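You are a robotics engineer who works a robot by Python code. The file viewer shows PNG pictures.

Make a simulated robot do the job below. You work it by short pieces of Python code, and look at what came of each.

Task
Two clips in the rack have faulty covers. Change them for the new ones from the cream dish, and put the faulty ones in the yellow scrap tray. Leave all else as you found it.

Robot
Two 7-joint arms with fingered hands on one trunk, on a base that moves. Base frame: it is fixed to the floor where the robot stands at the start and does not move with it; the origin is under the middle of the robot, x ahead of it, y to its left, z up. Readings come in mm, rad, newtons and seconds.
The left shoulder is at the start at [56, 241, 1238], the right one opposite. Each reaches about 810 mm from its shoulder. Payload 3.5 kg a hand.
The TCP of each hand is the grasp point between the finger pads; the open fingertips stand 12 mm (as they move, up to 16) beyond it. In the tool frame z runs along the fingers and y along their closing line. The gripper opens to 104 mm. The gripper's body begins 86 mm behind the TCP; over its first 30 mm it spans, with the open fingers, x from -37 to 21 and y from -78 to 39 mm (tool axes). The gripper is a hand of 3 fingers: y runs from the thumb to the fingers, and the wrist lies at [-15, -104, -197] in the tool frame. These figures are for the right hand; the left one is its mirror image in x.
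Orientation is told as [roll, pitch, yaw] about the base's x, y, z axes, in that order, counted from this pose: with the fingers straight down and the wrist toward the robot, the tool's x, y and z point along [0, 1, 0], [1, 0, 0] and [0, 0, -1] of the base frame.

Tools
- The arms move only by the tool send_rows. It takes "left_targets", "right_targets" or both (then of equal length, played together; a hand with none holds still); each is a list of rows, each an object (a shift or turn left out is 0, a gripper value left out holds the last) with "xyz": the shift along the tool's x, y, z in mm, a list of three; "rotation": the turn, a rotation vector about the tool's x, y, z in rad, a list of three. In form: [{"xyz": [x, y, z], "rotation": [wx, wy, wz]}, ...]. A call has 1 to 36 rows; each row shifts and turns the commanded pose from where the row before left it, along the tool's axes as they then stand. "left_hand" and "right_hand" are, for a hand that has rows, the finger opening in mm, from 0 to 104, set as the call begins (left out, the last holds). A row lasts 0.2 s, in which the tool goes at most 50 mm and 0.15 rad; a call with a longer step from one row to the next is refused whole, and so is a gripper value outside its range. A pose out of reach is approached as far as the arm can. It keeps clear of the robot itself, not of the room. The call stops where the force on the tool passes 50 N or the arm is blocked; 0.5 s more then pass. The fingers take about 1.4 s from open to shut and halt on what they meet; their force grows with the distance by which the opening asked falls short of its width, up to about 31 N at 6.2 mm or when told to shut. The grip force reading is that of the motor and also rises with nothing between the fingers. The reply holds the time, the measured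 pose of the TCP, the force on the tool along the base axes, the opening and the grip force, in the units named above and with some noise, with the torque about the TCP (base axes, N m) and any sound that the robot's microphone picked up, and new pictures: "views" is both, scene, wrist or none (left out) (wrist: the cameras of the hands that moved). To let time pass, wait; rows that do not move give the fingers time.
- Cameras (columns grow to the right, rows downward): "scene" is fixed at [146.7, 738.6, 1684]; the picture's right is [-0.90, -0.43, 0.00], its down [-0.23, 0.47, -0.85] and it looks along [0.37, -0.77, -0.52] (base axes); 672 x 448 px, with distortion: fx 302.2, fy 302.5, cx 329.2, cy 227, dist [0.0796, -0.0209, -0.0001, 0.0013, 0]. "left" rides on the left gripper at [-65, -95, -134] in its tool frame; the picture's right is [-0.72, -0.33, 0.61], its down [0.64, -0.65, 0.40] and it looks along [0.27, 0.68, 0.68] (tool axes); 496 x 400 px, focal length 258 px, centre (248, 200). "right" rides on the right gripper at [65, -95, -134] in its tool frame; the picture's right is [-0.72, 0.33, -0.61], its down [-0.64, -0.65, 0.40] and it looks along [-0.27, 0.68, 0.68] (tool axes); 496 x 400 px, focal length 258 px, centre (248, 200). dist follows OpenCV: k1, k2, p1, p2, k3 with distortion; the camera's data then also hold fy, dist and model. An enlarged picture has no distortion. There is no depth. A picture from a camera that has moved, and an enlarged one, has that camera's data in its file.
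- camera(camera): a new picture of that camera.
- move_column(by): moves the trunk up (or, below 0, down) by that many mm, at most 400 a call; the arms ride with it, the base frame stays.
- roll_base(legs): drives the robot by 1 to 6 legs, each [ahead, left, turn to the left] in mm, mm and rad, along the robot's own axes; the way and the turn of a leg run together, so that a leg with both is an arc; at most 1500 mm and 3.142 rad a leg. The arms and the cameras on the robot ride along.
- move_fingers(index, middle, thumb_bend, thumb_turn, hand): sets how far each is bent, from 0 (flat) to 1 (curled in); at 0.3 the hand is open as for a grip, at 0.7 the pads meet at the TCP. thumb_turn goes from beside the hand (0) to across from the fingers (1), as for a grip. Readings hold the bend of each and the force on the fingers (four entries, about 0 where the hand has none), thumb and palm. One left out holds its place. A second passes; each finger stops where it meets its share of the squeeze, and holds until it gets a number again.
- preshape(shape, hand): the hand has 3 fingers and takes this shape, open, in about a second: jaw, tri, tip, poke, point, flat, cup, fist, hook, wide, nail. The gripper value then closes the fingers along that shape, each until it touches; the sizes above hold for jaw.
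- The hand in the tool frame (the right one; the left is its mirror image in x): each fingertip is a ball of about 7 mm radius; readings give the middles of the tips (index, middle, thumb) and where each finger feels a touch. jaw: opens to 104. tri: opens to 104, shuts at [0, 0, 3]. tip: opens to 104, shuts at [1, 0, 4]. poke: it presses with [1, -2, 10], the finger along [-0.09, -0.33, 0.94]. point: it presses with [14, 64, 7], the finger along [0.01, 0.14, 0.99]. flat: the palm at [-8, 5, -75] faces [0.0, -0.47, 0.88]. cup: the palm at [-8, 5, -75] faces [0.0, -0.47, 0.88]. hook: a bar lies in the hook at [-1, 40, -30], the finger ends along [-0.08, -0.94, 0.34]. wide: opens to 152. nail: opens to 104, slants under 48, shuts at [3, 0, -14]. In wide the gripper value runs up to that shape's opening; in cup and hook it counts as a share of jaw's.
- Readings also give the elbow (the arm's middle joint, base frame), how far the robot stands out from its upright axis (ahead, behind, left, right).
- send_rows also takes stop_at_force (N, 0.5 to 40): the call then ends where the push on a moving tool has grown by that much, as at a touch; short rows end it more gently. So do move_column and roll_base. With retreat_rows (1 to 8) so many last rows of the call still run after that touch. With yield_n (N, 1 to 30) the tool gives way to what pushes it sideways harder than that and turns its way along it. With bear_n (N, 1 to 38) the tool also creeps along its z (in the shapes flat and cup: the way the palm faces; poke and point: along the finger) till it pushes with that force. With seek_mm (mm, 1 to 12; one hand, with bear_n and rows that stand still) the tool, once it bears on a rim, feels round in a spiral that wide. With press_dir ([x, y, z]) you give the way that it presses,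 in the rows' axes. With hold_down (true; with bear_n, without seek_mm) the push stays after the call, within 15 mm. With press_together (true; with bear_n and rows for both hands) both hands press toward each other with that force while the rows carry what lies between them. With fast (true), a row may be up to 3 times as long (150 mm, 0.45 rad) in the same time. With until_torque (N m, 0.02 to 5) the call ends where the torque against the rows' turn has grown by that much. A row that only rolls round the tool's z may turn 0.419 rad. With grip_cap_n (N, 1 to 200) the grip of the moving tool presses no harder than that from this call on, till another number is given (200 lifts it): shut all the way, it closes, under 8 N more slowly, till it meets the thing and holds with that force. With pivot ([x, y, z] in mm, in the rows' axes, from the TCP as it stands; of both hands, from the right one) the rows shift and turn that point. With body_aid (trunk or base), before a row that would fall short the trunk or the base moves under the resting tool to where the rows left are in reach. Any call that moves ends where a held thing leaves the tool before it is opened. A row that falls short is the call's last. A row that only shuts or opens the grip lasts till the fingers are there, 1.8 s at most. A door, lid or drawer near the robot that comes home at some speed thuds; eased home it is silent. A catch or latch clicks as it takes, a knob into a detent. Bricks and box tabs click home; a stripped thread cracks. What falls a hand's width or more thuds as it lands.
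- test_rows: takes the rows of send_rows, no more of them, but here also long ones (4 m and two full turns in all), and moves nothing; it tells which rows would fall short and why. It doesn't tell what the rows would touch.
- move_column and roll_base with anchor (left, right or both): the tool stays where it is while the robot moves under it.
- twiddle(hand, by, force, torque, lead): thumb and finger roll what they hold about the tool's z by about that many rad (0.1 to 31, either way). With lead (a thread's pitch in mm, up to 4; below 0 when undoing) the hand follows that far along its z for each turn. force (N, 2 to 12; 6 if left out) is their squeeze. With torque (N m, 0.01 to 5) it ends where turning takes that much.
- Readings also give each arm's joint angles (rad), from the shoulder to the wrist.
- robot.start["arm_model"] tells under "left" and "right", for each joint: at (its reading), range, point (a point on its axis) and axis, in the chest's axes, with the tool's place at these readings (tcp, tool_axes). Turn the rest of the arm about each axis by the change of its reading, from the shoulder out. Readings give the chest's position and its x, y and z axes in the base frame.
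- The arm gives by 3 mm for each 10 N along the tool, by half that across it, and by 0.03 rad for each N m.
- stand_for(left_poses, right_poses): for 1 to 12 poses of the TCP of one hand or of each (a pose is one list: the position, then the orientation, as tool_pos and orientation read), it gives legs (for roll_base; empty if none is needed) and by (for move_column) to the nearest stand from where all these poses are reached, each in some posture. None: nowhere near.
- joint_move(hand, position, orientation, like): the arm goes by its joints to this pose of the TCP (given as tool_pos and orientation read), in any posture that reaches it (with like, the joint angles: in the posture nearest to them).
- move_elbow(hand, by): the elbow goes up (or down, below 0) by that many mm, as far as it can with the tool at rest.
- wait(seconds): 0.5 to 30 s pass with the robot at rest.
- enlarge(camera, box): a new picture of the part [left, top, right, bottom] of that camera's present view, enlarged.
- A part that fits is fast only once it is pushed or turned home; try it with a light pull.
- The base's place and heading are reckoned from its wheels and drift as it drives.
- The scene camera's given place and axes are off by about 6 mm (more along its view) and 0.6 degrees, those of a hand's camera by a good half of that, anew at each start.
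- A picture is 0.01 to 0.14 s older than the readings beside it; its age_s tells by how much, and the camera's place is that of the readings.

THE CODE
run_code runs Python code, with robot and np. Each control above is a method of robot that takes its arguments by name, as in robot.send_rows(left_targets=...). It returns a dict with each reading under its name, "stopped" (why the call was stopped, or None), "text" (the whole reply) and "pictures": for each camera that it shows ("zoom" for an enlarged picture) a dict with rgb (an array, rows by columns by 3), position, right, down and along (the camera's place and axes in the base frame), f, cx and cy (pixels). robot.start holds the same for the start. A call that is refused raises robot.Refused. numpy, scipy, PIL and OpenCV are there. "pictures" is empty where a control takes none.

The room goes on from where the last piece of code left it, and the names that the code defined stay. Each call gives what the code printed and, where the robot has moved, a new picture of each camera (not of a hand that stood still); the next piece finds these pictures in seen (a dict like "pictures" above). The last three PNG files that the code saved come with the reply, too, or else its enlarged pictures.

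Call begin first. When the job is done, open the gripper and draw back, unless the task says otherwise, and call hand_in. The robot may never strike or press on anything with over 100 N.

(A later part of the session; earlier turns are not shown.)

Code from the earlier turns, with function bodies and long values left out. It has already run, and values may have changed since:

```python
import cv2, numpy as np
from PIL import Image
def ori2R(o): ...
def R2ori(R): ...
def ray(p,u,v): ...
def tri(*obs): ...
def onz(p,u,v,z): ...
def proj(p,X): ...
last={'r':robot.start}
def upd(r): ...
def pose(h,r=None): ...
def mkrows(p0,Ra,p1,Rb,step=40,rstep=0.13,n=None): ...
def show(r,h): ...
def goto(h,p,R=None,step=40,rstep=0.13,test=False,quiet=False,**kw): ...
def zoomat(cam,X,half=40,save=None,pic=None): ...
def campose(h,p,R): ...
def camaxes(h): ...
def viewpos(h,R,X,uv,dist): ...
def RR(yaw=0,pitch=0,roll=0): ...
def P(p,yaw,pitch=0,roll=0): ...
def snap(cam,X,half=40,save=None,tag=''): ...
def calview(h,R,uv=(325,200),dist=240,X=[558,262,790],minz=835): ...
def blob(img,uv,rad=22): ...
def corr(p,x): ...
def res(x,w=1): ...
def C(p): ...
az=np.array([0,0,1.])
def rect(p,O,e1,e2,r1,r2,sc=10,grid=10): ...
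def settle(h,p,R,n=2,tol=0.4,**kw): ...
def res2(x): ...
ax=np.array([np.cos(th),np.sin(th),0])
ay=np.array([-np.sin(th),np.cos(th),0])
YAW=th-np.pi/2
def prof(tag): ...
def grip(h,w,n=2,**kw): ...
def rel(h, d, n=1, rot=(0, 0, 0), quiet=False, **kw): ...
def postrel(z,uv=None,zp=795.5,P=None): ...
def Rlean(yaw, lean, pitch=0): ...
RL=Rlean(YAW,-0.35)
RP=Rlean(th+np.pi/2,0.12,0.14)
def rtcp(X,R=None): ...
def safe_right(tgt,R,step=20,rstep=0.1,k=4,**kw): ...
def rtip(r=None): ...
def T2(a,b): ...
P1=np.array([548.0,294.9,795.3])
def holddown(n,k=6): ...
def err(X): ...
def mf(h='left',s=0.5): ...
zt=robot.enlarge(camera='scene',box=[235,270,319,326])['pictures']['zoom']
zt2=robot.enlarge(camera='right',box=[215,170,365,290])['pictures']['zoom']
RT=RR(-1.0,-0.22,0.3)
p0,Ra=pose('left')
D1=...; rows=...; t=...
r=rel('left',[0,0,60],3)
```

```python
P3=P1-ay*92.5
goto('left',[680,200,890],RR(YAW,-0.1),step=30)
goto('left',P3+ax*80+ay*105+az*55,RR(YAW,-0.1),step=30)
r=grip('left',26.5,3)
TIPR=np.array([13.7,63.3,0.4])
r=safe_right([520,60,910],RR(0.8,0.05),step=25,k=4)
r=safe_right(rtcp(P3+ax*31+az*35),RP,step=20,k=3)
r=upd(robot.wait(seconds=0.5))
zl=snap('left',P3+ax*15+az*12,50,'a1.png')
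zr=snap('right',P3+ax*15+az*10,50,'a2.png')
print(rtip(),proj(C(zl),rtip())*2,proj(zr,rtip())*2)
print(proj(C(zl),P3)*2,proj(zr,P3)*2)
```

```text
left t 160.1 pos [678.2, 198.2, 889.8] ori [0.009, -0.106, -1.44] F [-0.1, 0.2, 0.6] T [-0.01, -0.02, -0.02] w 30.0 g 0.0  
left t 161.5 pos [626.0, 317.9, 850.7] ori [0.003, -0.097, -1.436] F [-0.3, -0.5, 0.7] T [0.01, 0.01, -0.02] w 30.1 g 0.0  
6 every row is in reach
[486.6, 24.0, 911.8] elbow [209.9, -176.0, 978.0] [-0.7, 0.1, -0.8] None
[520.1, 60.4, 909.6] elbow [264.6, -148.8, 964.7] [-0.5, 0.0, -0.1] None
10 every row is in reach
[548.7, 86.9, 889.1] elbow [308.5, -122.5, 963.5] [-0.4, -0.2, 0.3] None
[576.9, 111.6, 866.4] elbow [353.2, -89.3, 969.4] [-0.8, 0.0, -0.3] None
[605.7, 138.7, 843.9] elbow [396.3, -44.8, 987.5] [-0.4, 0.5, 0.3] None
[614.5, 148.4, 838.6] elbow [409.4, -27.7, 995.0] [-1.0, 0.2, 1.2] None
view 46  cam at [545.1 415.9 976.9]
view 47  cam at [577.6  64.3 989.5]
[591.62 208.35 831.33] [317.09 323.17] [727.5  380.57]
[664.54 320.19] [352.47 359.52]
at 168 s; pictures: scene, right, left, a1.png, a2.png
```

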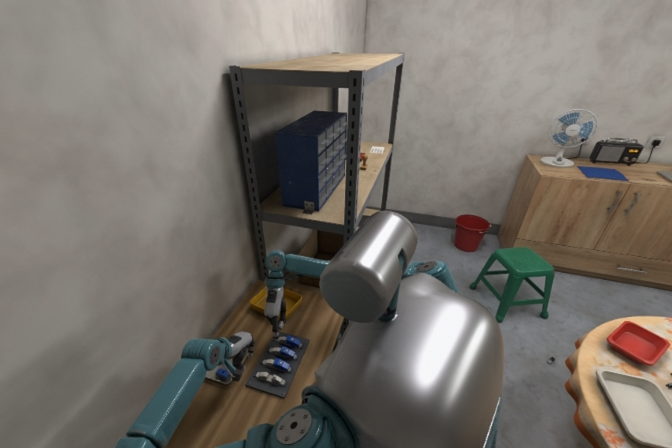

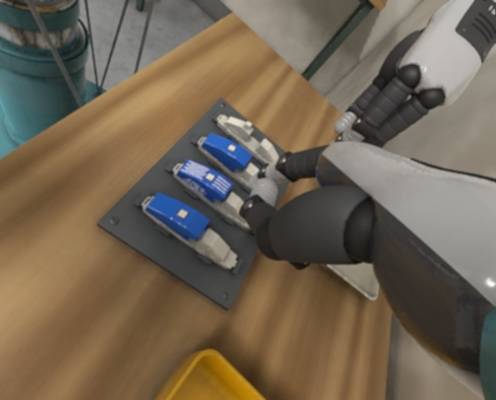

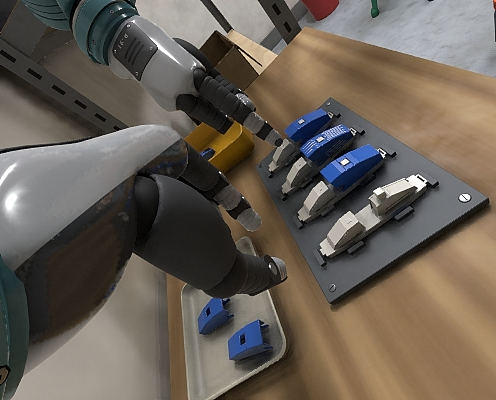

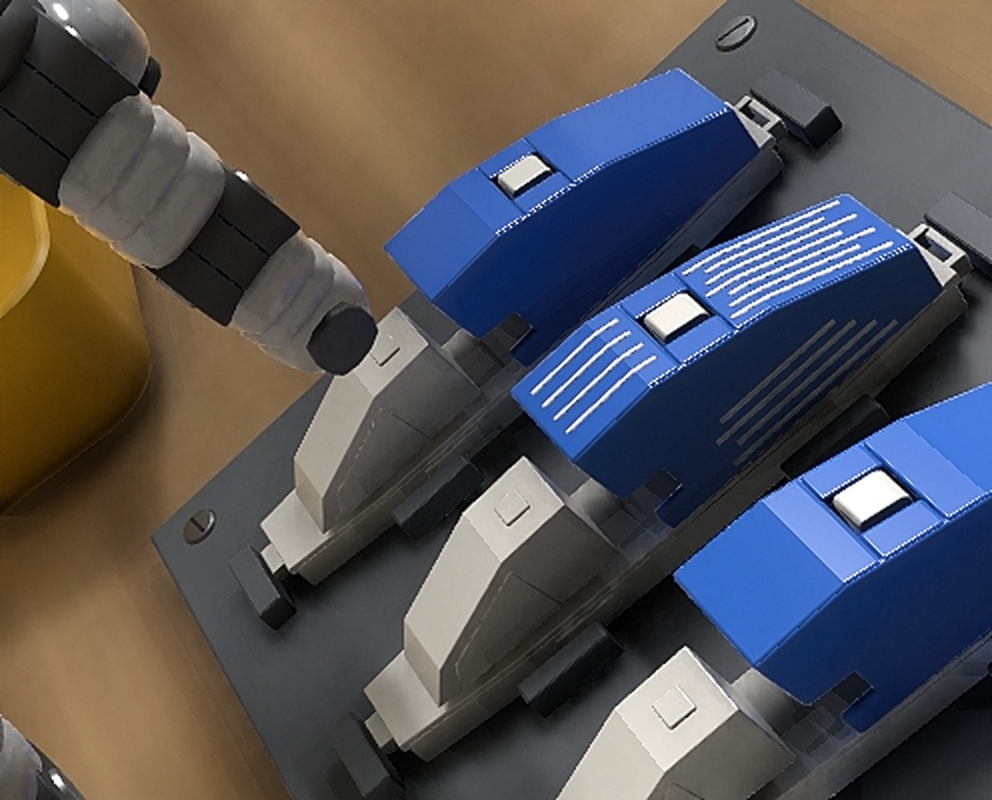

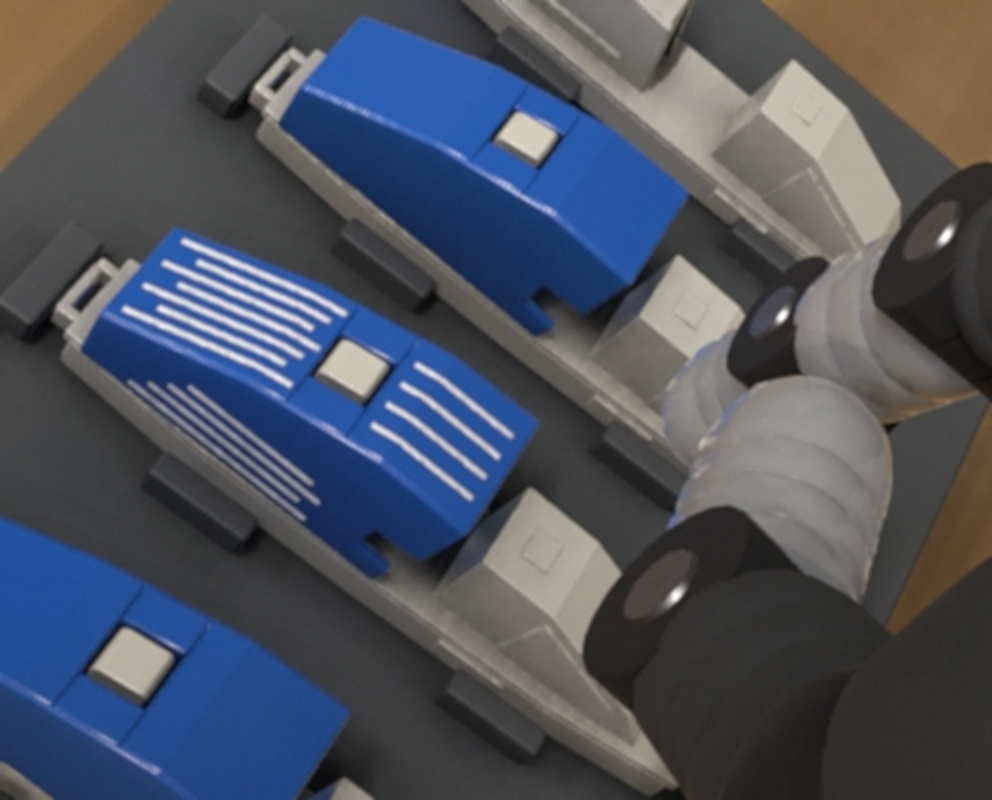

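```python
P3,e=T2((675,314),(352,368));print('post3',P3,e)
SQ,e=T2((511,507),(542,551));print('sq',SQ,e)
print('post2',T2((868,495),(526,137)),'post4',T2((523,174),(132,663)))
print('tip',T2((322,321),(715,405)),rtip())
X=SQ-ax*0.3-ay*3.0+az*12
d=X-rtip();r=rel('right',d,6,stop_at_force=3);print(rtip(),X)
d=X-rtip();d[2]=-1;r=rel('right',d*0.7,2,stop_at_force=3);print(rtip(),X)
zl=snap('left',SQ+az*8,34,'a1.png')
zr=snap('right',SQ+az*8,34,'a2.png')
```

```text
post3 [560.14 202.8  794.61] [1.02, 1.02]
sq [590.91 206.96 788.14] [0.93, 0.93]
post2 (array([553.88, 247.84, 794.47]), [1.16, 1.16]) post4 (array([566.69, 157.25, 794.78]), [0.84, 0.84])
tip (array([591.95, 206.1 , 829.65]), [0.49, 0.49]) [591.62 208.35 831.33]
right t 170.1 pos [613.0, 143.2, 805.8] ori [0.119, 0.132, 1.721] F [0.4, 0.4, -0.4] T [-0.01, -0.02, -0.01] w 0.0 g 0.1  
    fingers [0.0, 0.0, 0.0, 0.0, 0.1, 0.0] [[13.8, 63.1, 0.4], [-8.9, -7.1, -57.0], [16.8, 31.1, -27.1]]
[590.02 203.15 798.73] [591.02 203.95 800.14]
right t 170.7 pos [614.3, 143.1, 806.5] ori [0.119, 0.132, 1.719] F [-0.1, -0.6, -0.4] T [0.0, 0.01, -0.04] w 0.0 g 0.0  
    fingers [0.1, 0.0, 0.0, 0.0, 0.1, 0.0] [[13.8, 63.1, 0.4], [-8.9, -7.1, -57.0], [16.8, 31.1, -27.1]]
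[591.44 203.1  799.43] [591.02 203.95 800.14]
view 48  cam at [545.1 416.  976.8]
view 49  cam at [577.3  61.7 959.6]
at 171 s; pictures: scene, right, a1.png, a2.png
```

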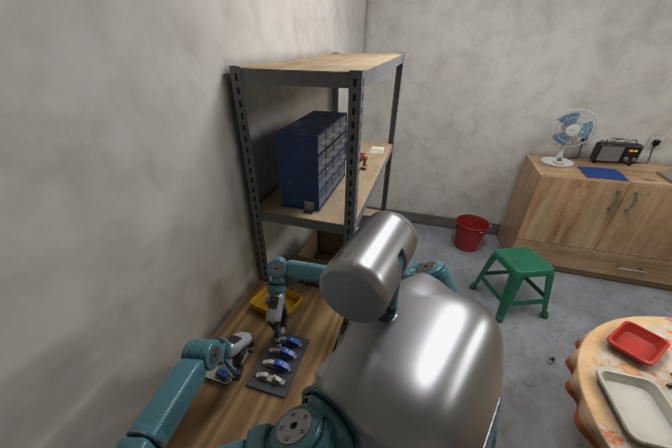

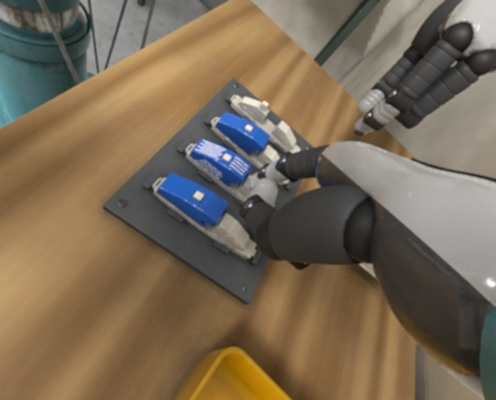

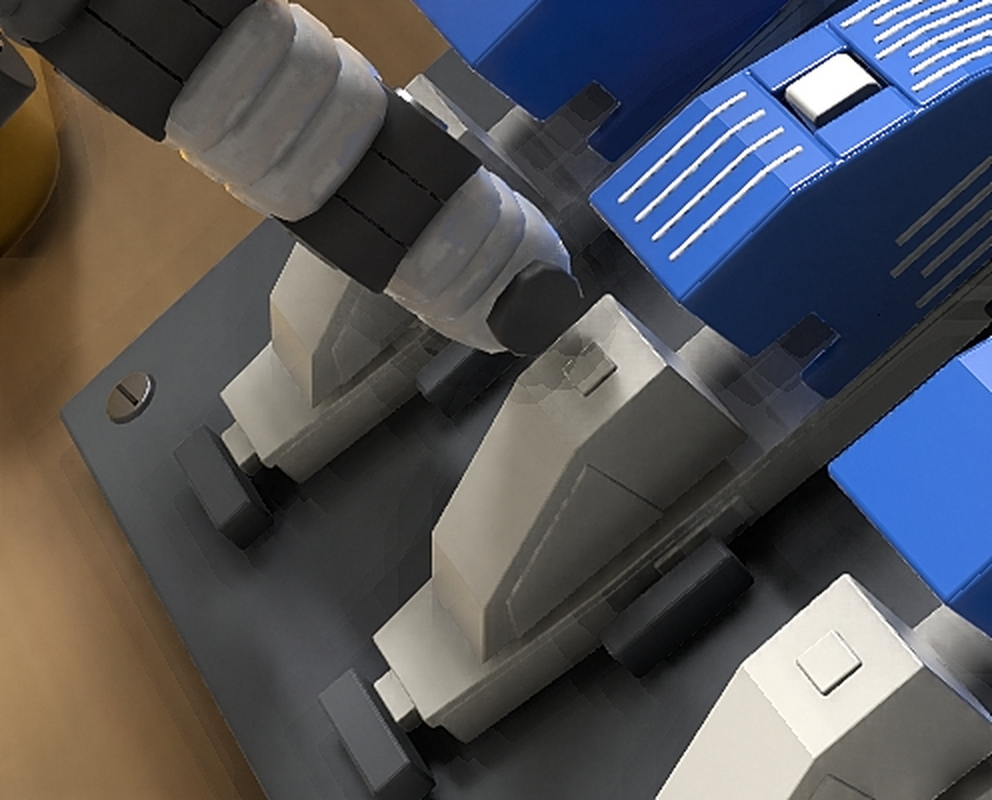

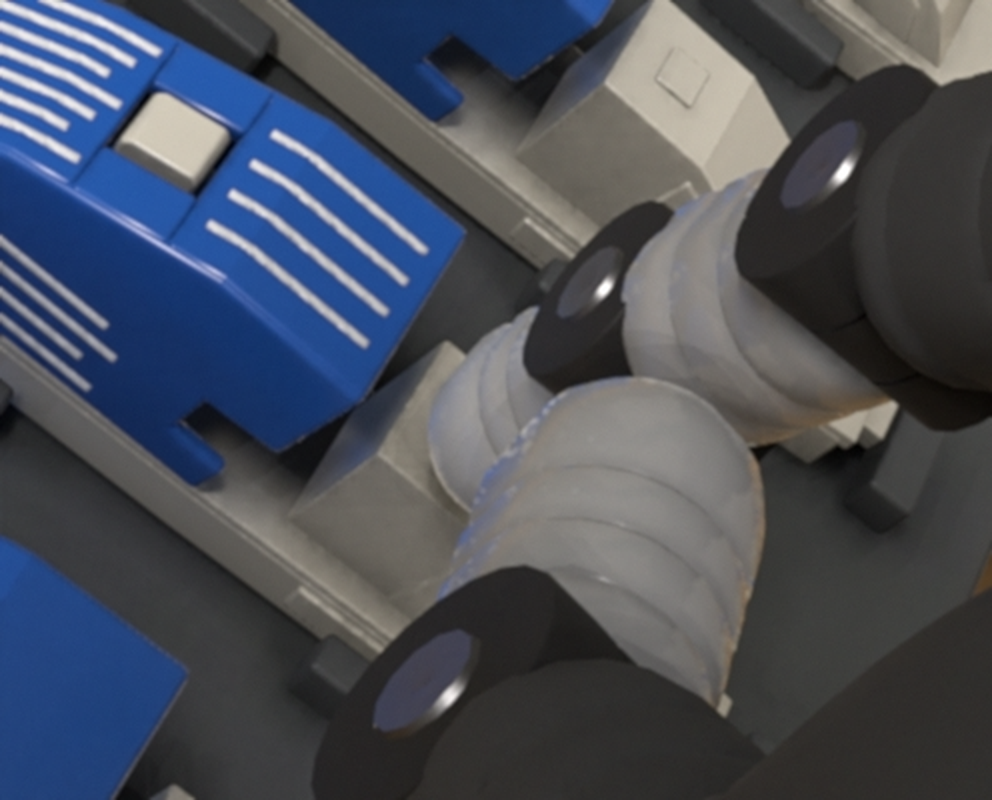

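```python
r=rel('right',ay*1.2-ax*0.4-az*1,2,stop_at_force=2.5)
r=rel('right',[0,0,-9],9,stop_at_force=2.5);print(rtip(),r.get('right_touch'))
r=holddown(8)
r=holddown(15)
zl=snap('left',SQ+az*8,34,'a3.png')
goto('left',P3-ax*15+ay*75+az*55,RL,step=25)
r=goto('left',P3+az*28-ax*8,RL,step=15,stop_at_force=4)
r=goto('left',P3+az*11-ax*3+ay*1,RL,step=5,stop_at_force=3)
print(r['right_wrist_force'],r['left_fingertips'],r['left_width'])
zl=snap('left',P3,50,'a1.png');print(proj(C(zl),P3)*2)
zr=snap('right',P3+ax*8,45,'a2.png');print(proj(zr,P3)*2)
```

```text
right t 171.4 pos [615.1, 144.9, 805.4] ori [0.118, 0.134, 1.721] F [-0.2, -0.3, 0.2] T [0.0, 0.0, 0.02] w 0.0 g 0.1  
    fingers [0.0, 0.0, 0.1, 0.0, 0.0, 0.1] [[13.8, 63.1, 0.4], [-8.9, -7.1, -57.0], [16.8, 31.1, -27.1]]
right t 173.4 pos [614.6, 145.8, 799.8] ori [0.117, 0.131, 1.72] F [-0.4, -0.2, 1.3] T [0.02, -0.01, 0.02] w 96.1 g 0.1 STOP stopped in row 7 (right hand): the force on the tool changed by as much as was asked; the commanded pose now lies on the row's line, as far along as the tool got
    fingers [1.1, 0.0, 0.0, 0.0, 0.1, 0.0] [[13.1, 62.5, 0.4], [-8.9, -7.1, -57.0], [16.8, 31.1, -27.1]]
[592.45 205.28 792.76] [[11.4, 66.6, 4.2], None, None]
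right t 174.8 pos [615.5, 145.4, 798.4] ori [0.118, 0.119, 1.72] F [0.5, -1.4, 8.0] T [0.49, 0.15, -0.01] w 0.0 g 0.0  
[7.1, 0.0, 0.0, 0.0, 0.0, 0.1] [[14.0, 62.8, -0.2], [-8.9, -7.1, -57.0], [16.8, 31.1, -27.1]] [592.47 205.22 792.78] [[10.4, 68.8, 5.5], None, None] [0.36, -0.96, 6.13]
right t 176.5 pos [614.7, 145.4, 798.4] ori [0.115, 0.104, 1.722] F [-0.6, -2.9, 12.8] T [0.88, 0.28, 0.01] w 0.0 g 0.0  
[15.9, 0.0, 0.0, 0.0, 0.0, 0.1] [[14.0, 62.8, -0.2], [-8.9, -7.1, -57.0], [16.8, 31.1, -27.1]] [591.54 205.24 793.68] [[10.6, 68.8, 4.7], None, None] [0.24, -2.46, 13.56]
view 50  cam at [545.  415.9 976.8]
left t 178.9 pos [535.1, 275.3, 849.7] ori [0.352, -0.002, -1.432] F [-0.4, 0.3, 0.1] T [0.01, 0.03, 0.01] w 24.9 g 0.1  
left t 182.5 pos [551.5, 200.3, 822.9] ori [0.352, -0.002, -1.432] F [0.0, -0.6, -0.6] T [0.03, 0.02, 0.0] w 24.9 g 0.1  
left t 183.8 pos [557.4, 204.8, 804.0] ori [0.35, 0.004, -1.441] F [0.8, 0.3, 0.2] T [-0.01, -0.01, -0.01] w 24.9 g 0.1  
[-0.4, 0.1, 14.9] [[0.3, 20.2, 3.7], [8.7, -3.5, -46.8], [-0.2, -22.0, 3.5]] 24.9
view 51  cam at [438.7 285.2 909.8]
[510.8  337.26]
view 52  cam at [580.4  59.  948.9]
[426.92 343.32]
at 184 s; pictures: scene, right, left, a3.png, a1.png, a2.png
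```

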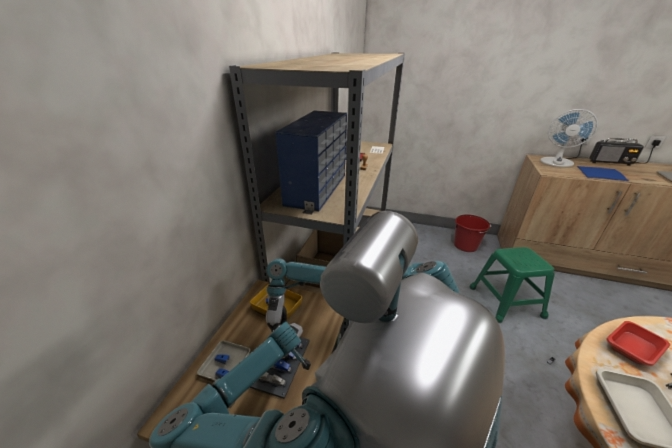

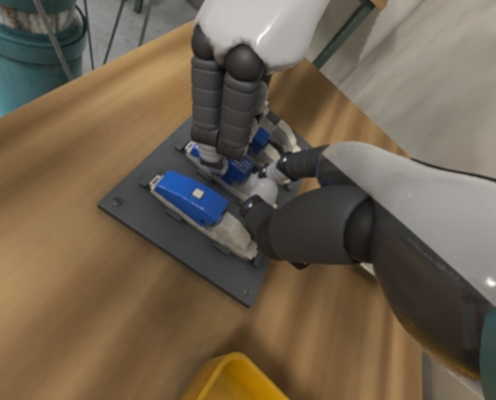

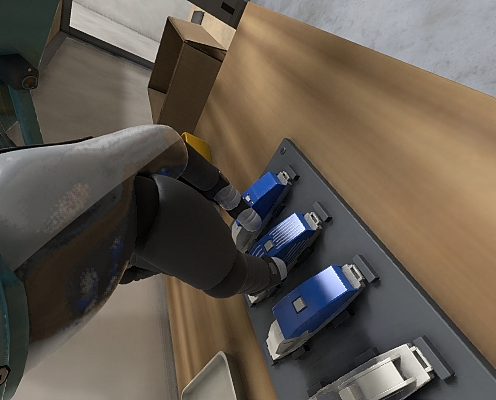

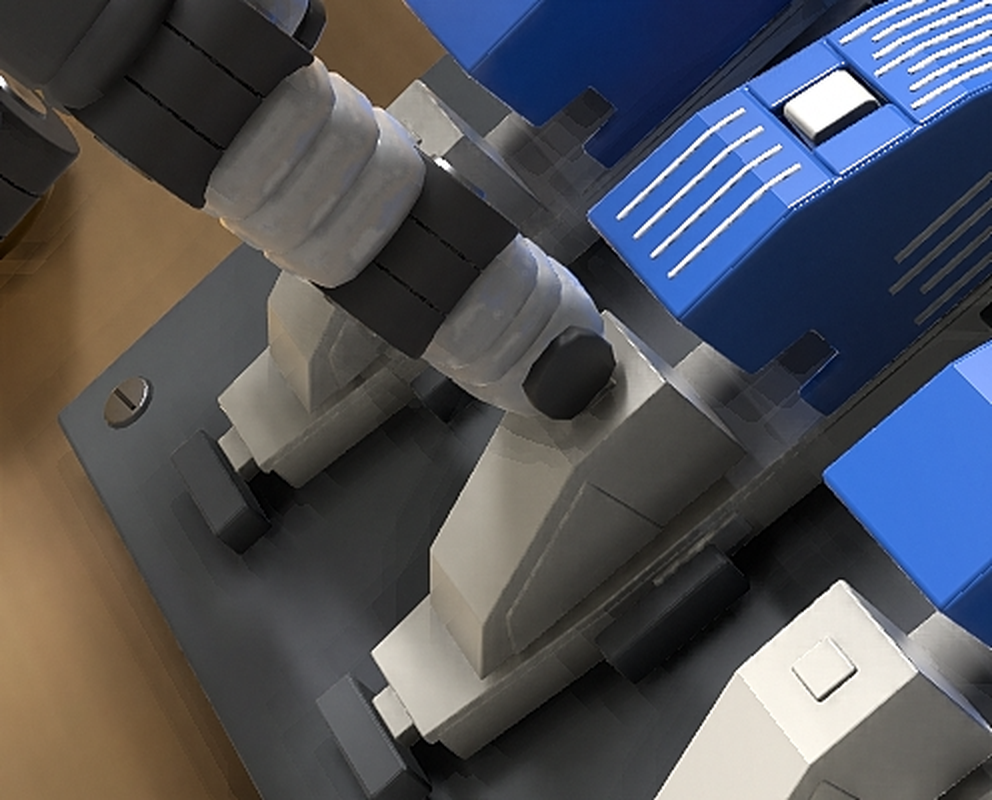

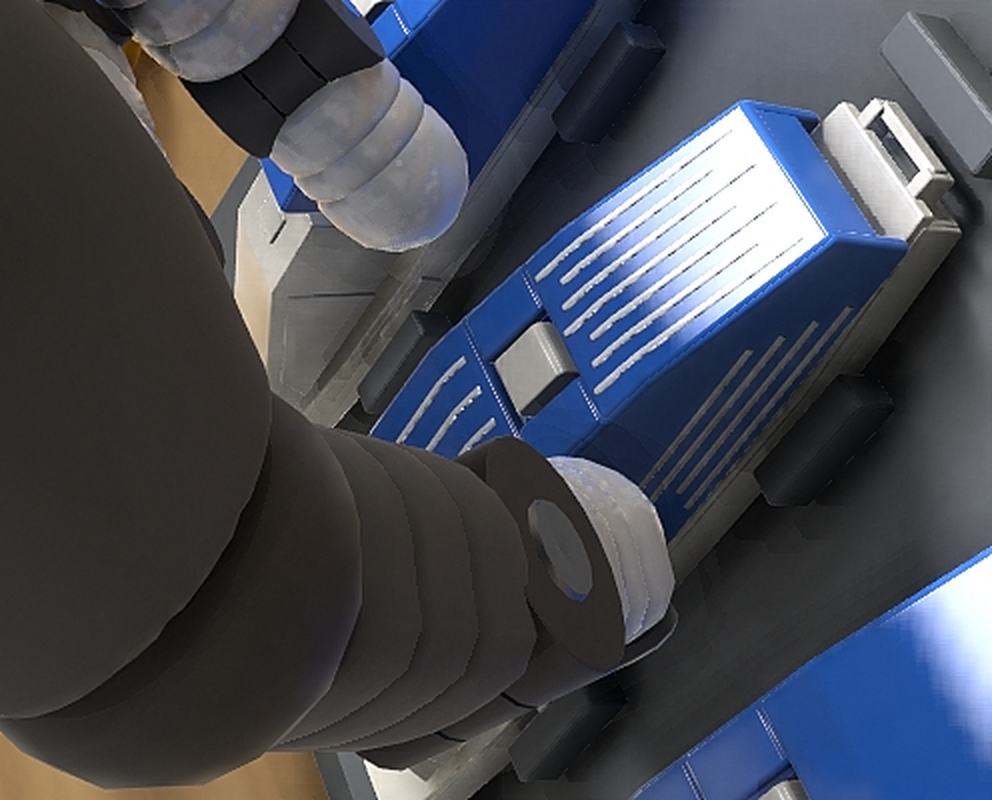

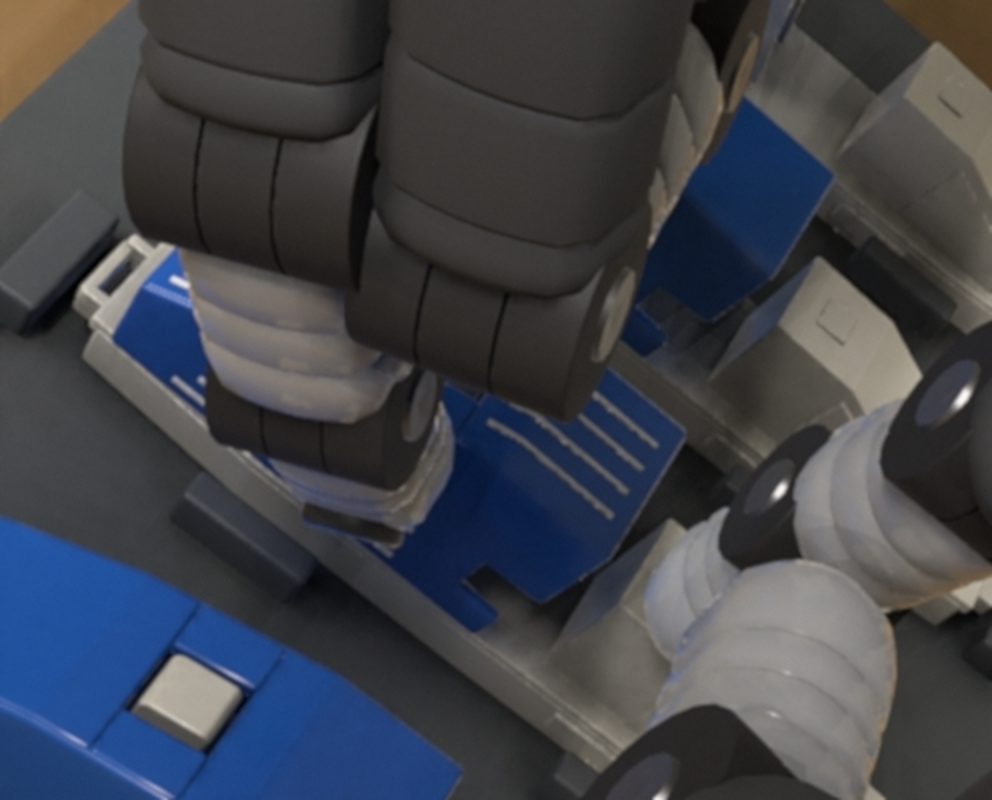

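```python
Pm=postrel(zl,uv=(527/2,364/2),zp=794.6);e=err(Pm)
r=rel('left',ax*(2.0-e[0])+ay*(0.6-e[1])-az*3,3,stop_at_force=2.5);e=err(Pm)
r=rel('left',(ax*(2.5-e[0])+ay*(0.6-e[1]))*0.6+az*(-8.3-e[2]),8,stop_at_force=2.5);e=err(Pm)
zl=snap('left',P3,50,'a1.png');print(proj(C(zl),Pm)*2)
zr=snap('right',P3+ax*8,45,'a2.png')
```

```text
post [559.34 206.02 794.6 ] in tool [-1.27 -0.92  9.55]
pinch centre rel. post (a,b,h) [-0.8  -0.04  6.04]
left t 185.1 pos [560.4, 206.4, 800.9] ori [0.35, 0.004, -1.441] F [-0.2, 0.0, -0.6] T [-0.01, 0.05, 0.0] w 24.9 g 0.1  
    fingers [0.1, 0.1, 0.0, 0.0, 0.0, 0.1] [[0.3, 20.2, 3.7], [8.7, -3.5, -46.8], [-0.2, -22.0, 3.5]]
pinch centre rel. post (a,b,h) [2.39 1.14 2.94]
left t 187.2 pos [559.3, 205.7, 789.9] ori [0.35, 0.004, -1.439] F [0.9, 0.3, -1.0] T [0.04, 0.01, 0.03] w 24.9 g 0.1  
    fingers [0.0, 0.0, 0.0, 0.0, 0.1, 0.0] [[0.3, 20.2, 3.7], [8.7, -3.5, -46.8], [-0.2, -22.0, 3.5]]
pinch centre rel. post (a,b,h) [ 1.2   0.6  -8.06]
view 53  cam at [440.2 284.4 894.1]
[528.34 355.23]
view 54  cam at [580.4  58.8 949. ]
at 187 s; pictures: scene, left, a1.png, a2.png
```

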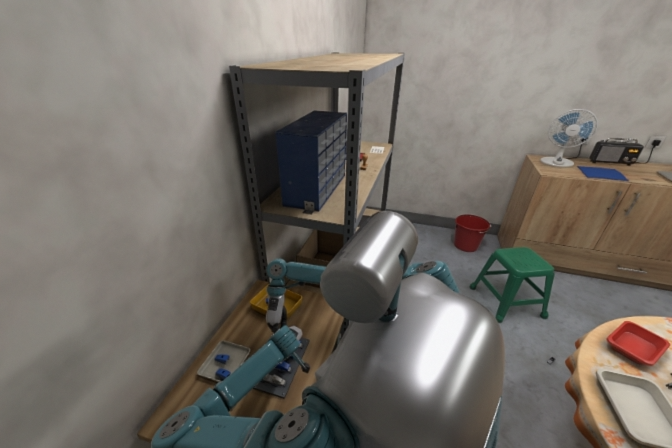

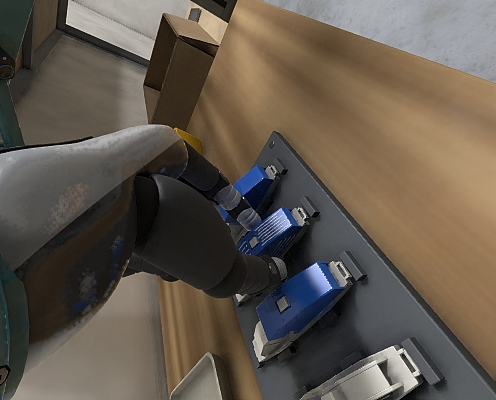

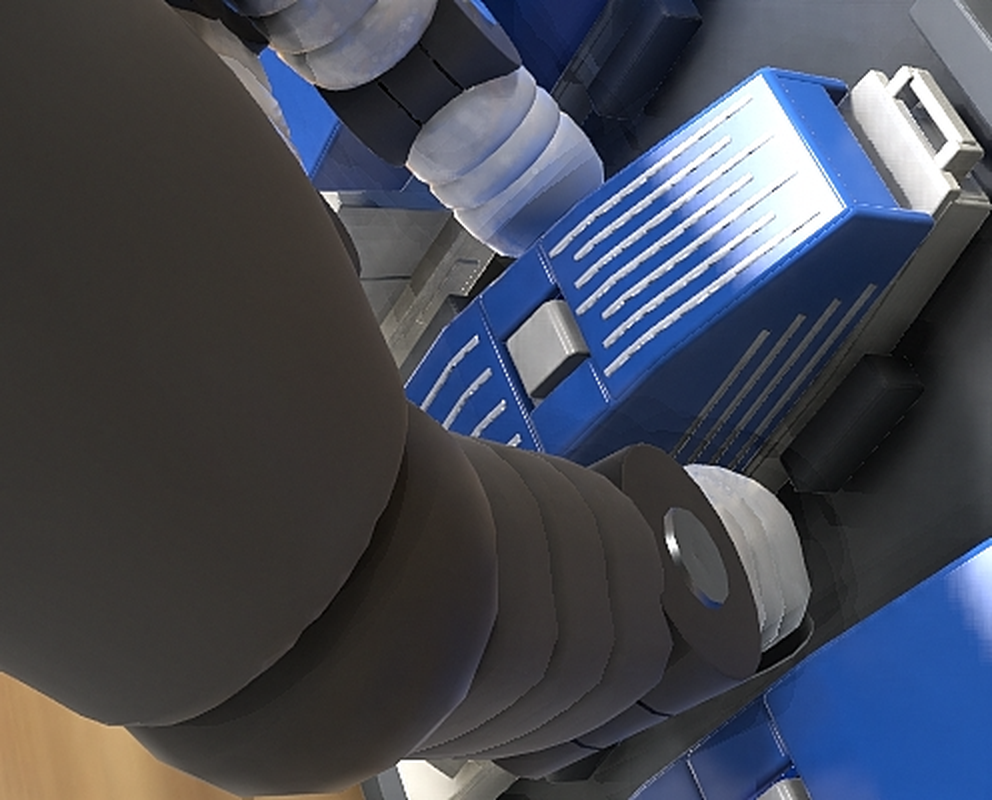

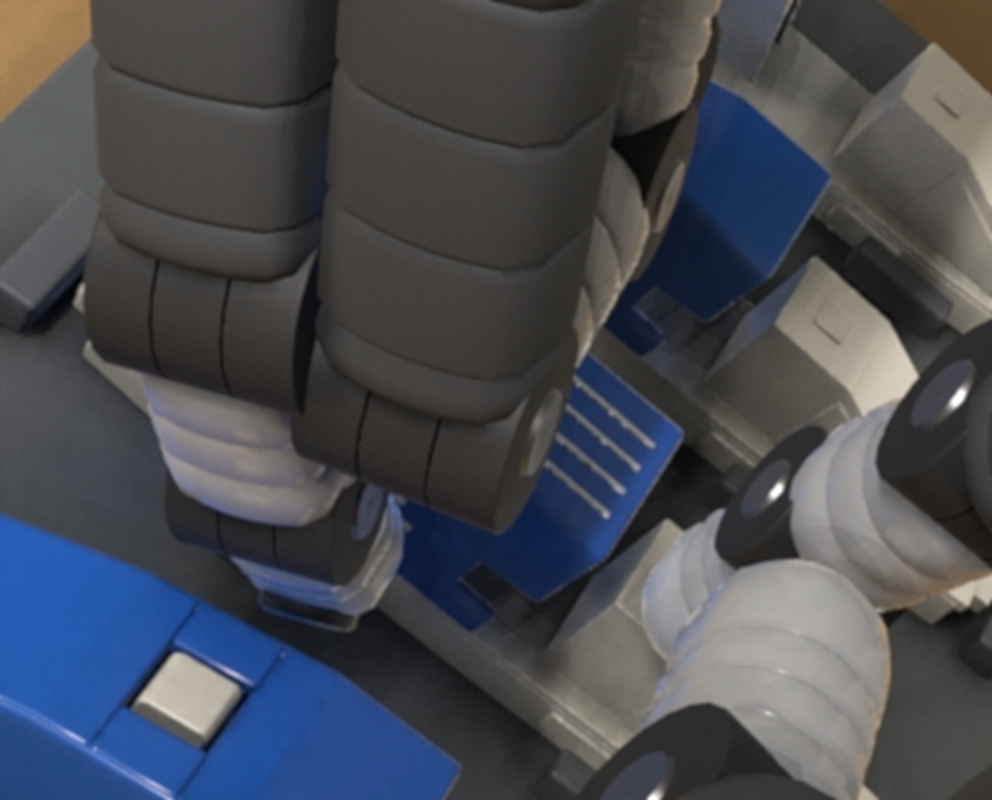

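```python
r=rel('left',ax*1.0-az*0.5,1,stop_at_force=2.5)
r=grip('left',0,4,grip_cap_n=5);show(r,'left');print(r['left_finger forces'],r.get('left_touch'),r.get('left_mean force'))
r=holddown(20)
r=grip('left',0,3,grip_cap_n=15);show(r,'left');print(r['left_finger forces'],r.get('left_mean force'))
ref_seated=snap('left',P3,50,'a3.png');ref_seated['r']=last['r']
z0=last['r']['left_tool_pos'][2]
for i in range(8):
    r=rel('left',[0,0,1.0],1,quiet=True,stop_at_force=8)
    f=mf();r=last['r'];print(r['left_tool_pos'],f,r['left_finger forces'],r['left_width'],'R',r['right_tool_pos'],r['right_mean force'])
    if f[2]<-10 or r['left_tool_pos'][2]>z0+3.5: break
r=grip('left',0,2,grip_cap_n=7)
zl=snap('left',P3,50,'a1.png')
zr=snap('right',P3+ax*8,45,'a2.png')
```

```text
left t 187.9 pos [561.4, 204.9, 789.4] ori [0.35, 0.003, -1.441] F [0.5, 0.0, 0.4] T [0.01, 0.0, -0.03] w 24.9 g 0.2  
    fingers [0.0, 0.0, 0.0, 0.0, 0.1, 0.1] [[0.3, 20.2, 3.7], [8.7, -3.5, -46.8], [-0.2, -22.0, 3.5]]
left t 189.7 pos [561.9, 205.6, 789.7] ori [0.35, 0.003, -1.441] F [0.0, 0.2, -0.1] T [0.0, 0.03, 0.05] w 14.7 g 5.4  
[5.0, 0.0, 0.0, 0.0, 4.9, 0.0] [[0.6, 8.6, 3.7], None, [-0.8, -9.9, 3.3]] [0.08, 0.3, 0.06]
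right t 191.1 pos [616.1, 146.1, 797.9] ori [0.122, 0.095, 1.722] F [1.3, -3.1, 20.3] T [1.37, 0.45, 0.01] w 96.1 g 0.0  
[21.4, 0.0, 0.0, 0.0, 0.1, 0.0] [[14.4, 62.9, 0.3], [-8.9, -7.1, -57.0], [16.8, 31.1, -27.1]] [592.48 205.98 793.38] [[11.3, 69.1, 4.6], None, None] [0.29, -1.49, 18.7]
left t 192.2 pos [561.5, 205.5, 789.7] ori [0.35, 0.003, -1.441] F [-0.5, 0.6, -0.7] T [0.01, 0.01, -0.02] w 13.9 g 15.3  
[14.6, 0.0, 0.0, 0.1, 14.4, 0.1] [0.46, 0.43, -0.13]
view 55  cam at [442.9 285.5 894.7]
[559.7, 204.8, 789.6] [ 1.01 -0.52  0.08] [14.1, 0.0, 0.0, 0.1, 13.4, 0.0] 14.0 R [615.8, 146.0, 797.8] [-0.22, -2.21, 21.08]
[559.8, 204.9, 789.8] [-0.48 -1.71 -1.04] [14.8, 0.1, 0.0, 0.0, 12.9, 0.0] 14.0 R [615.8, 146.0, 797.8] [0.13, -1.72, 20.86]
[560.6, 206.9, 794.3] [-0.9  -0.14 -1.54] [14.3, 0.1, 0.1, 0.1, 14.4, 0.1] 14.1 R [615.7, 146.4, 798.0] [-0.04, -1.89, 20.47]
view 56  cam at [442.1 285.8 897.7]
view 57  cam at [579.4  58.8 944.8]
at 196 s; pictures: scene, right, left, a3.png, a1.png, a2.png
```

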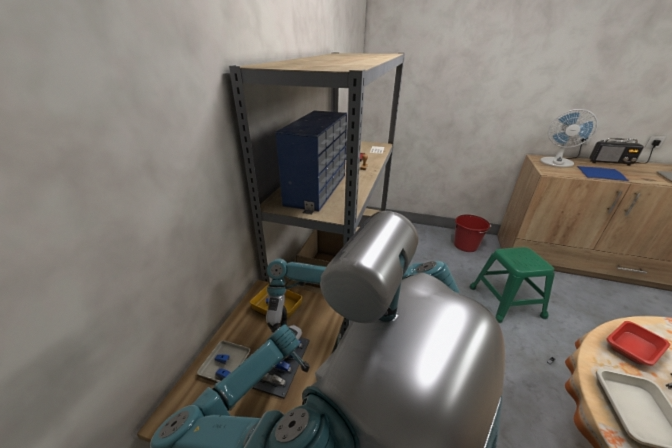

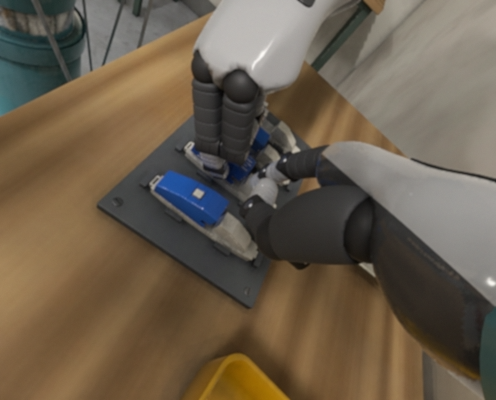

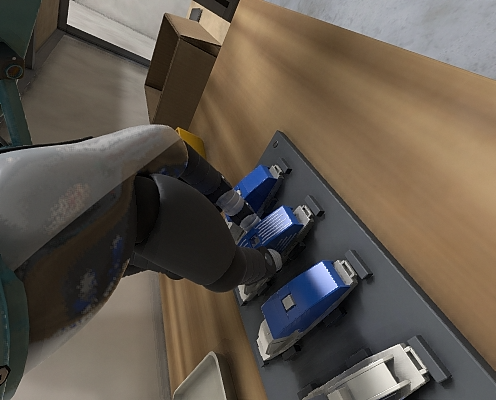

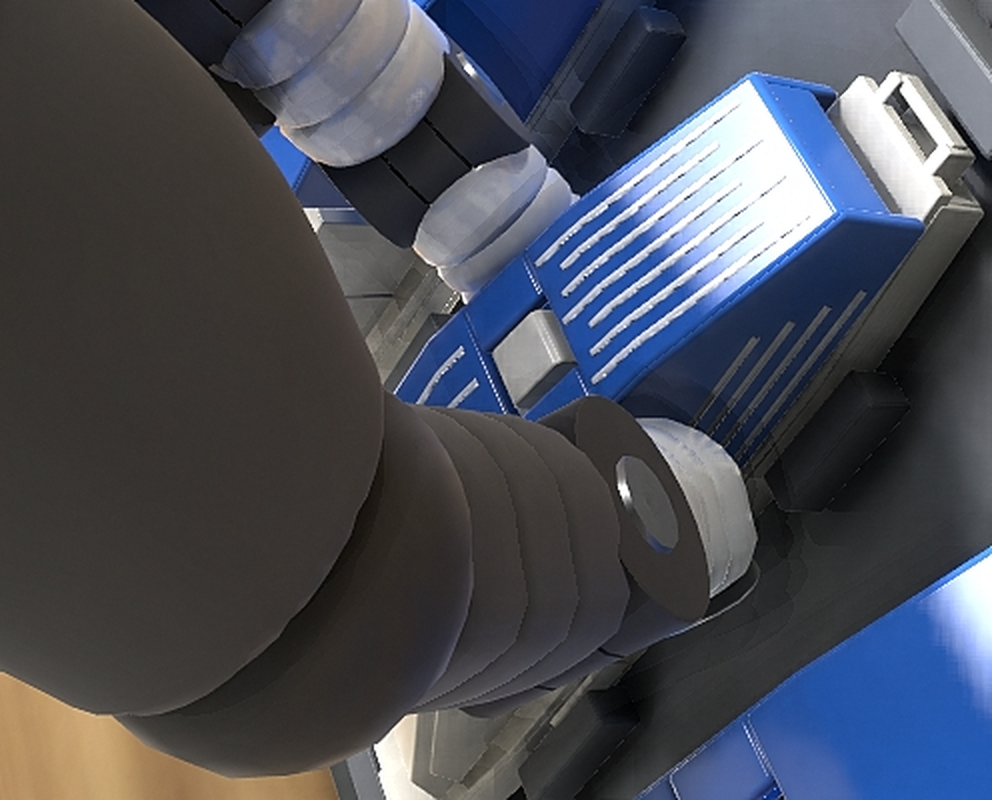

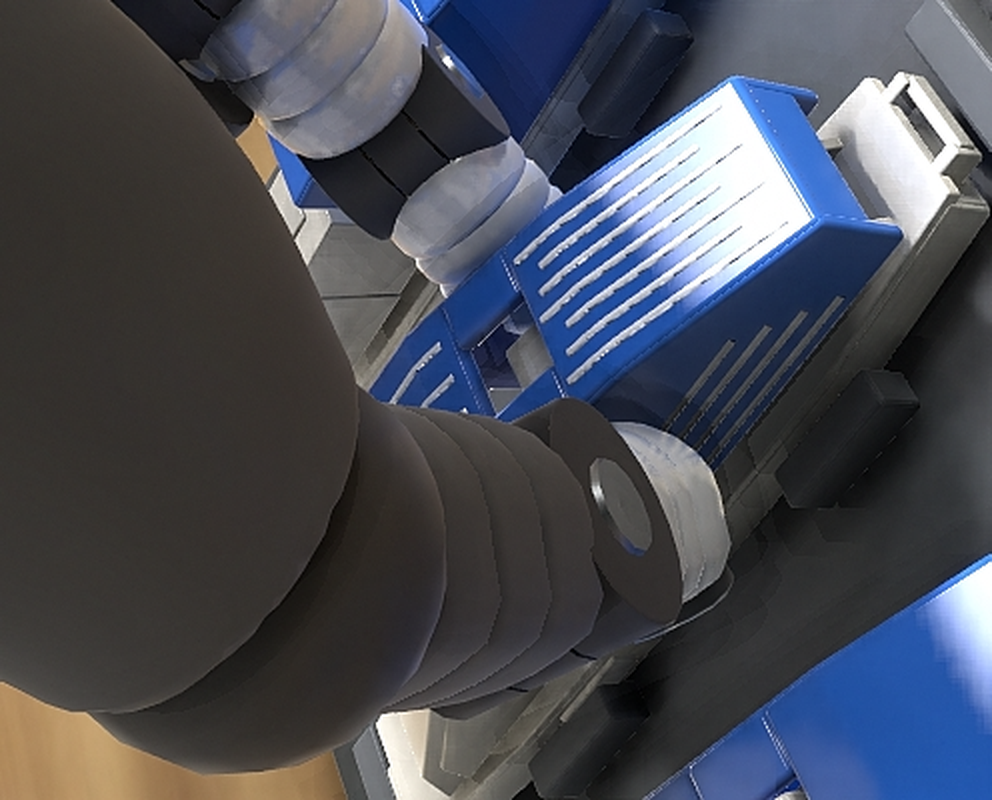

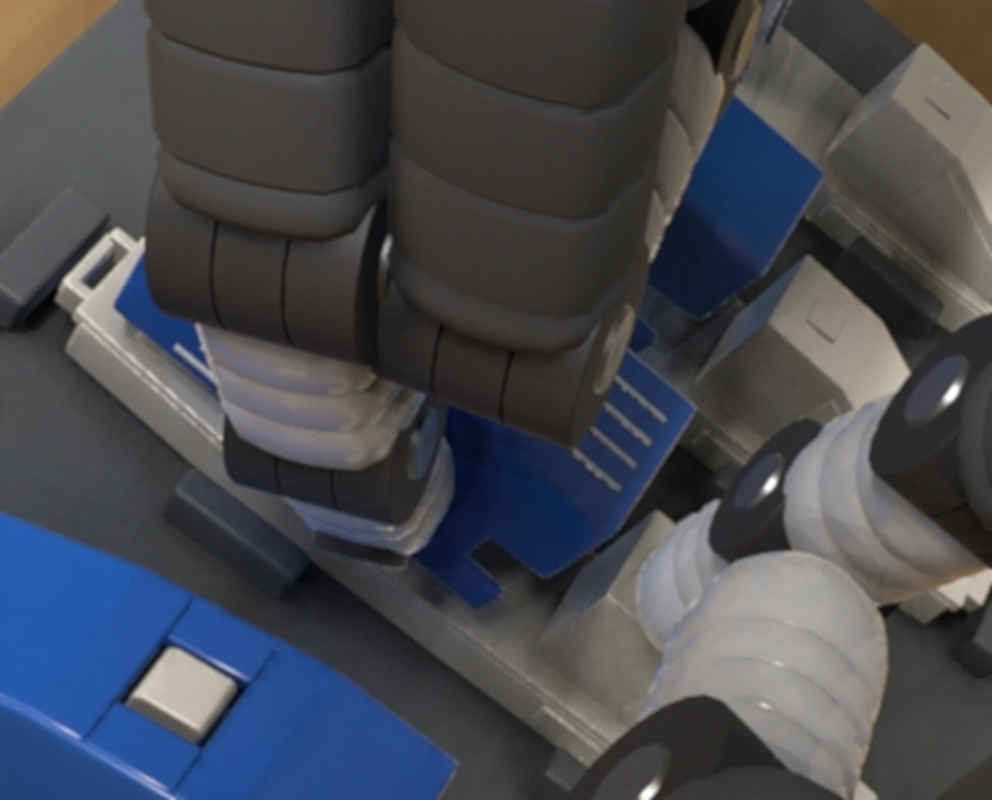

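```python
refs=[]
for i in range(4):
    r=rel('left',[0,0,6],3,stop_at_force=4)
    z=snap('left',P3+az*8,55);z['r']=last['r'];refs.append(z)
Image.fromarray(np.vstack([np.hstack([q['rgb'] for q in refs[:2]]),np.hstack([q['rgb'] for q in refs[2:]])])).save('a1.png')
r=rel('left',[0,0,12],2,stop_at_force=4)
r=rel('left',-ax*15+ay*25+az*20,3)
r=rel('right',[0,0,12],8)
r=rel('right',[0,0,30],3)
zr=snap('right',P3+ax*8-az*10,50,'a2.png')
```

```text
left t 197.1 pos [560.9, 205.0, 799.5] ori [0.35, 0.001, -1.441] F [0.7, -0.8, 0.4] T [0.0, -0.03, -0.03] w 12.7 g 7.2  
    fingers [7.0, 0.0, 0.0, 0.1, 6.7, 0.0] [[0.1, 13.4, 4.8], [9.0, -3.0, -58.5], [-0.4, -14.9, 3.6]]
view 58  cam at [441.1 285.4 903.4]
left t 198.0 pos [560.9, 206.0, 806.5] ori [0.35, 0.001, -1.441] F [-0.2, 0.2, -0.2] T [0.01, -0.07, 0.0] w 12.7 g 7.1  
    fingers [6.7, 0.0, 0.1, 0.0, 6.8, 0.0] [[0.1, 13.4, 4.8], [9.0, -3.0, -58.5], [-0.4, -14.9, 3.6]]
view 59  cam at [442.5 285.4 909.7]
left t 199.1 pos [560.9, 205.2, 811.5] ori [0.35, 0.001, -1.441] F [0.3, -0.6, -0.3] T [0.0, 0.0, 0.01] w 12.7 g 7.5  
    fingers [6.7, 0.1, 0.0, 0.1, 6.8, 0.0] [[0.1, 13.4, 4.8], [9.0, -3.0, -58.5], [-0.4, -14.9, 3.6]]
view 60  cam at [442.6 285.1 915.1]
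left t 200.3 pos [560.3, 206.0, 817.0] ori [0.35, 0.001, -1.441] F [0.1, -0.6, -0.3] T [-0.01, -0.01, -0.01] w 12.7 g 6.9  
    fingers [6.7, 0.0, 0.0, 0.0, 6.8, 0.0] [[0.1, 13.4, 4.8], [9.0, -3.0, -58.5], [-0.4, -14.9, 3.6]]
view 61  cam at [442.9 284.8 920.9]
left t 201.1 pos [560.0, 206.0, 829.7] ori [0.35, 0.001, -1.441] F [0.2, 0.4, 0.5] T [-0.01, 0.0, -0.02] w 12.7 g 6.6  
    fingers [6.8, 0.0, 0.1, 0.0, 6.7, 0.0] [[0.1, 13.4, 4.8], [9.0, -3.0, -58.5], [-0.4, -14.9, 3.6]]
left t 202.2 pos [544.2, 228.2, 848.4] ori [0.35, 0.001, -1.441] F [-0.5, -0.3, 0.0] T [-0.01, 0.0, 0.01] w 12.7 g 7.2  
    fingers [6.7, 0.0, 0.0, 0.0, 6.7, 0.0] [[0.5, 12.9, 3.9], [9.0, -3.0, -58.5], [-0.4, -14.9, 3.6]]
right t 204.3 pos [615.1, 145.8, 802.2] ori [0.121, 0.126, 1.72] F [1.2, 0.1, 5.0] T [0.26, 0.08, -0.02] w 95.9 g 0.1  
    fingers [4.2, 0.0, 0.0, 0.1, 0.0, 0.1] [[12.8, 57.5, 1.8], [-8.9, -7.1, -57.0], [16.8, 31.1, -27.1]]
right t 205.3 pos [614.2, 144.3, 829.8] ori [0.123, 0.14, 1.723] F [0.9, 0.2, -0.5] T [0.0, -0.01, 0.0] w 0.1 g 0.1  
    fingers [0.0, 0.0, 0.0, 0.0, 0.0, 0.1] [[14.3, 62.4, 0.4], [-8.9, -7.1, -57.0], [16.8, 31.1, -27.1]]
view 62  cam at [577.7  62.4 982.3]
at 205 s; pictures: scene, right, left, a1.png, a2.png
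```

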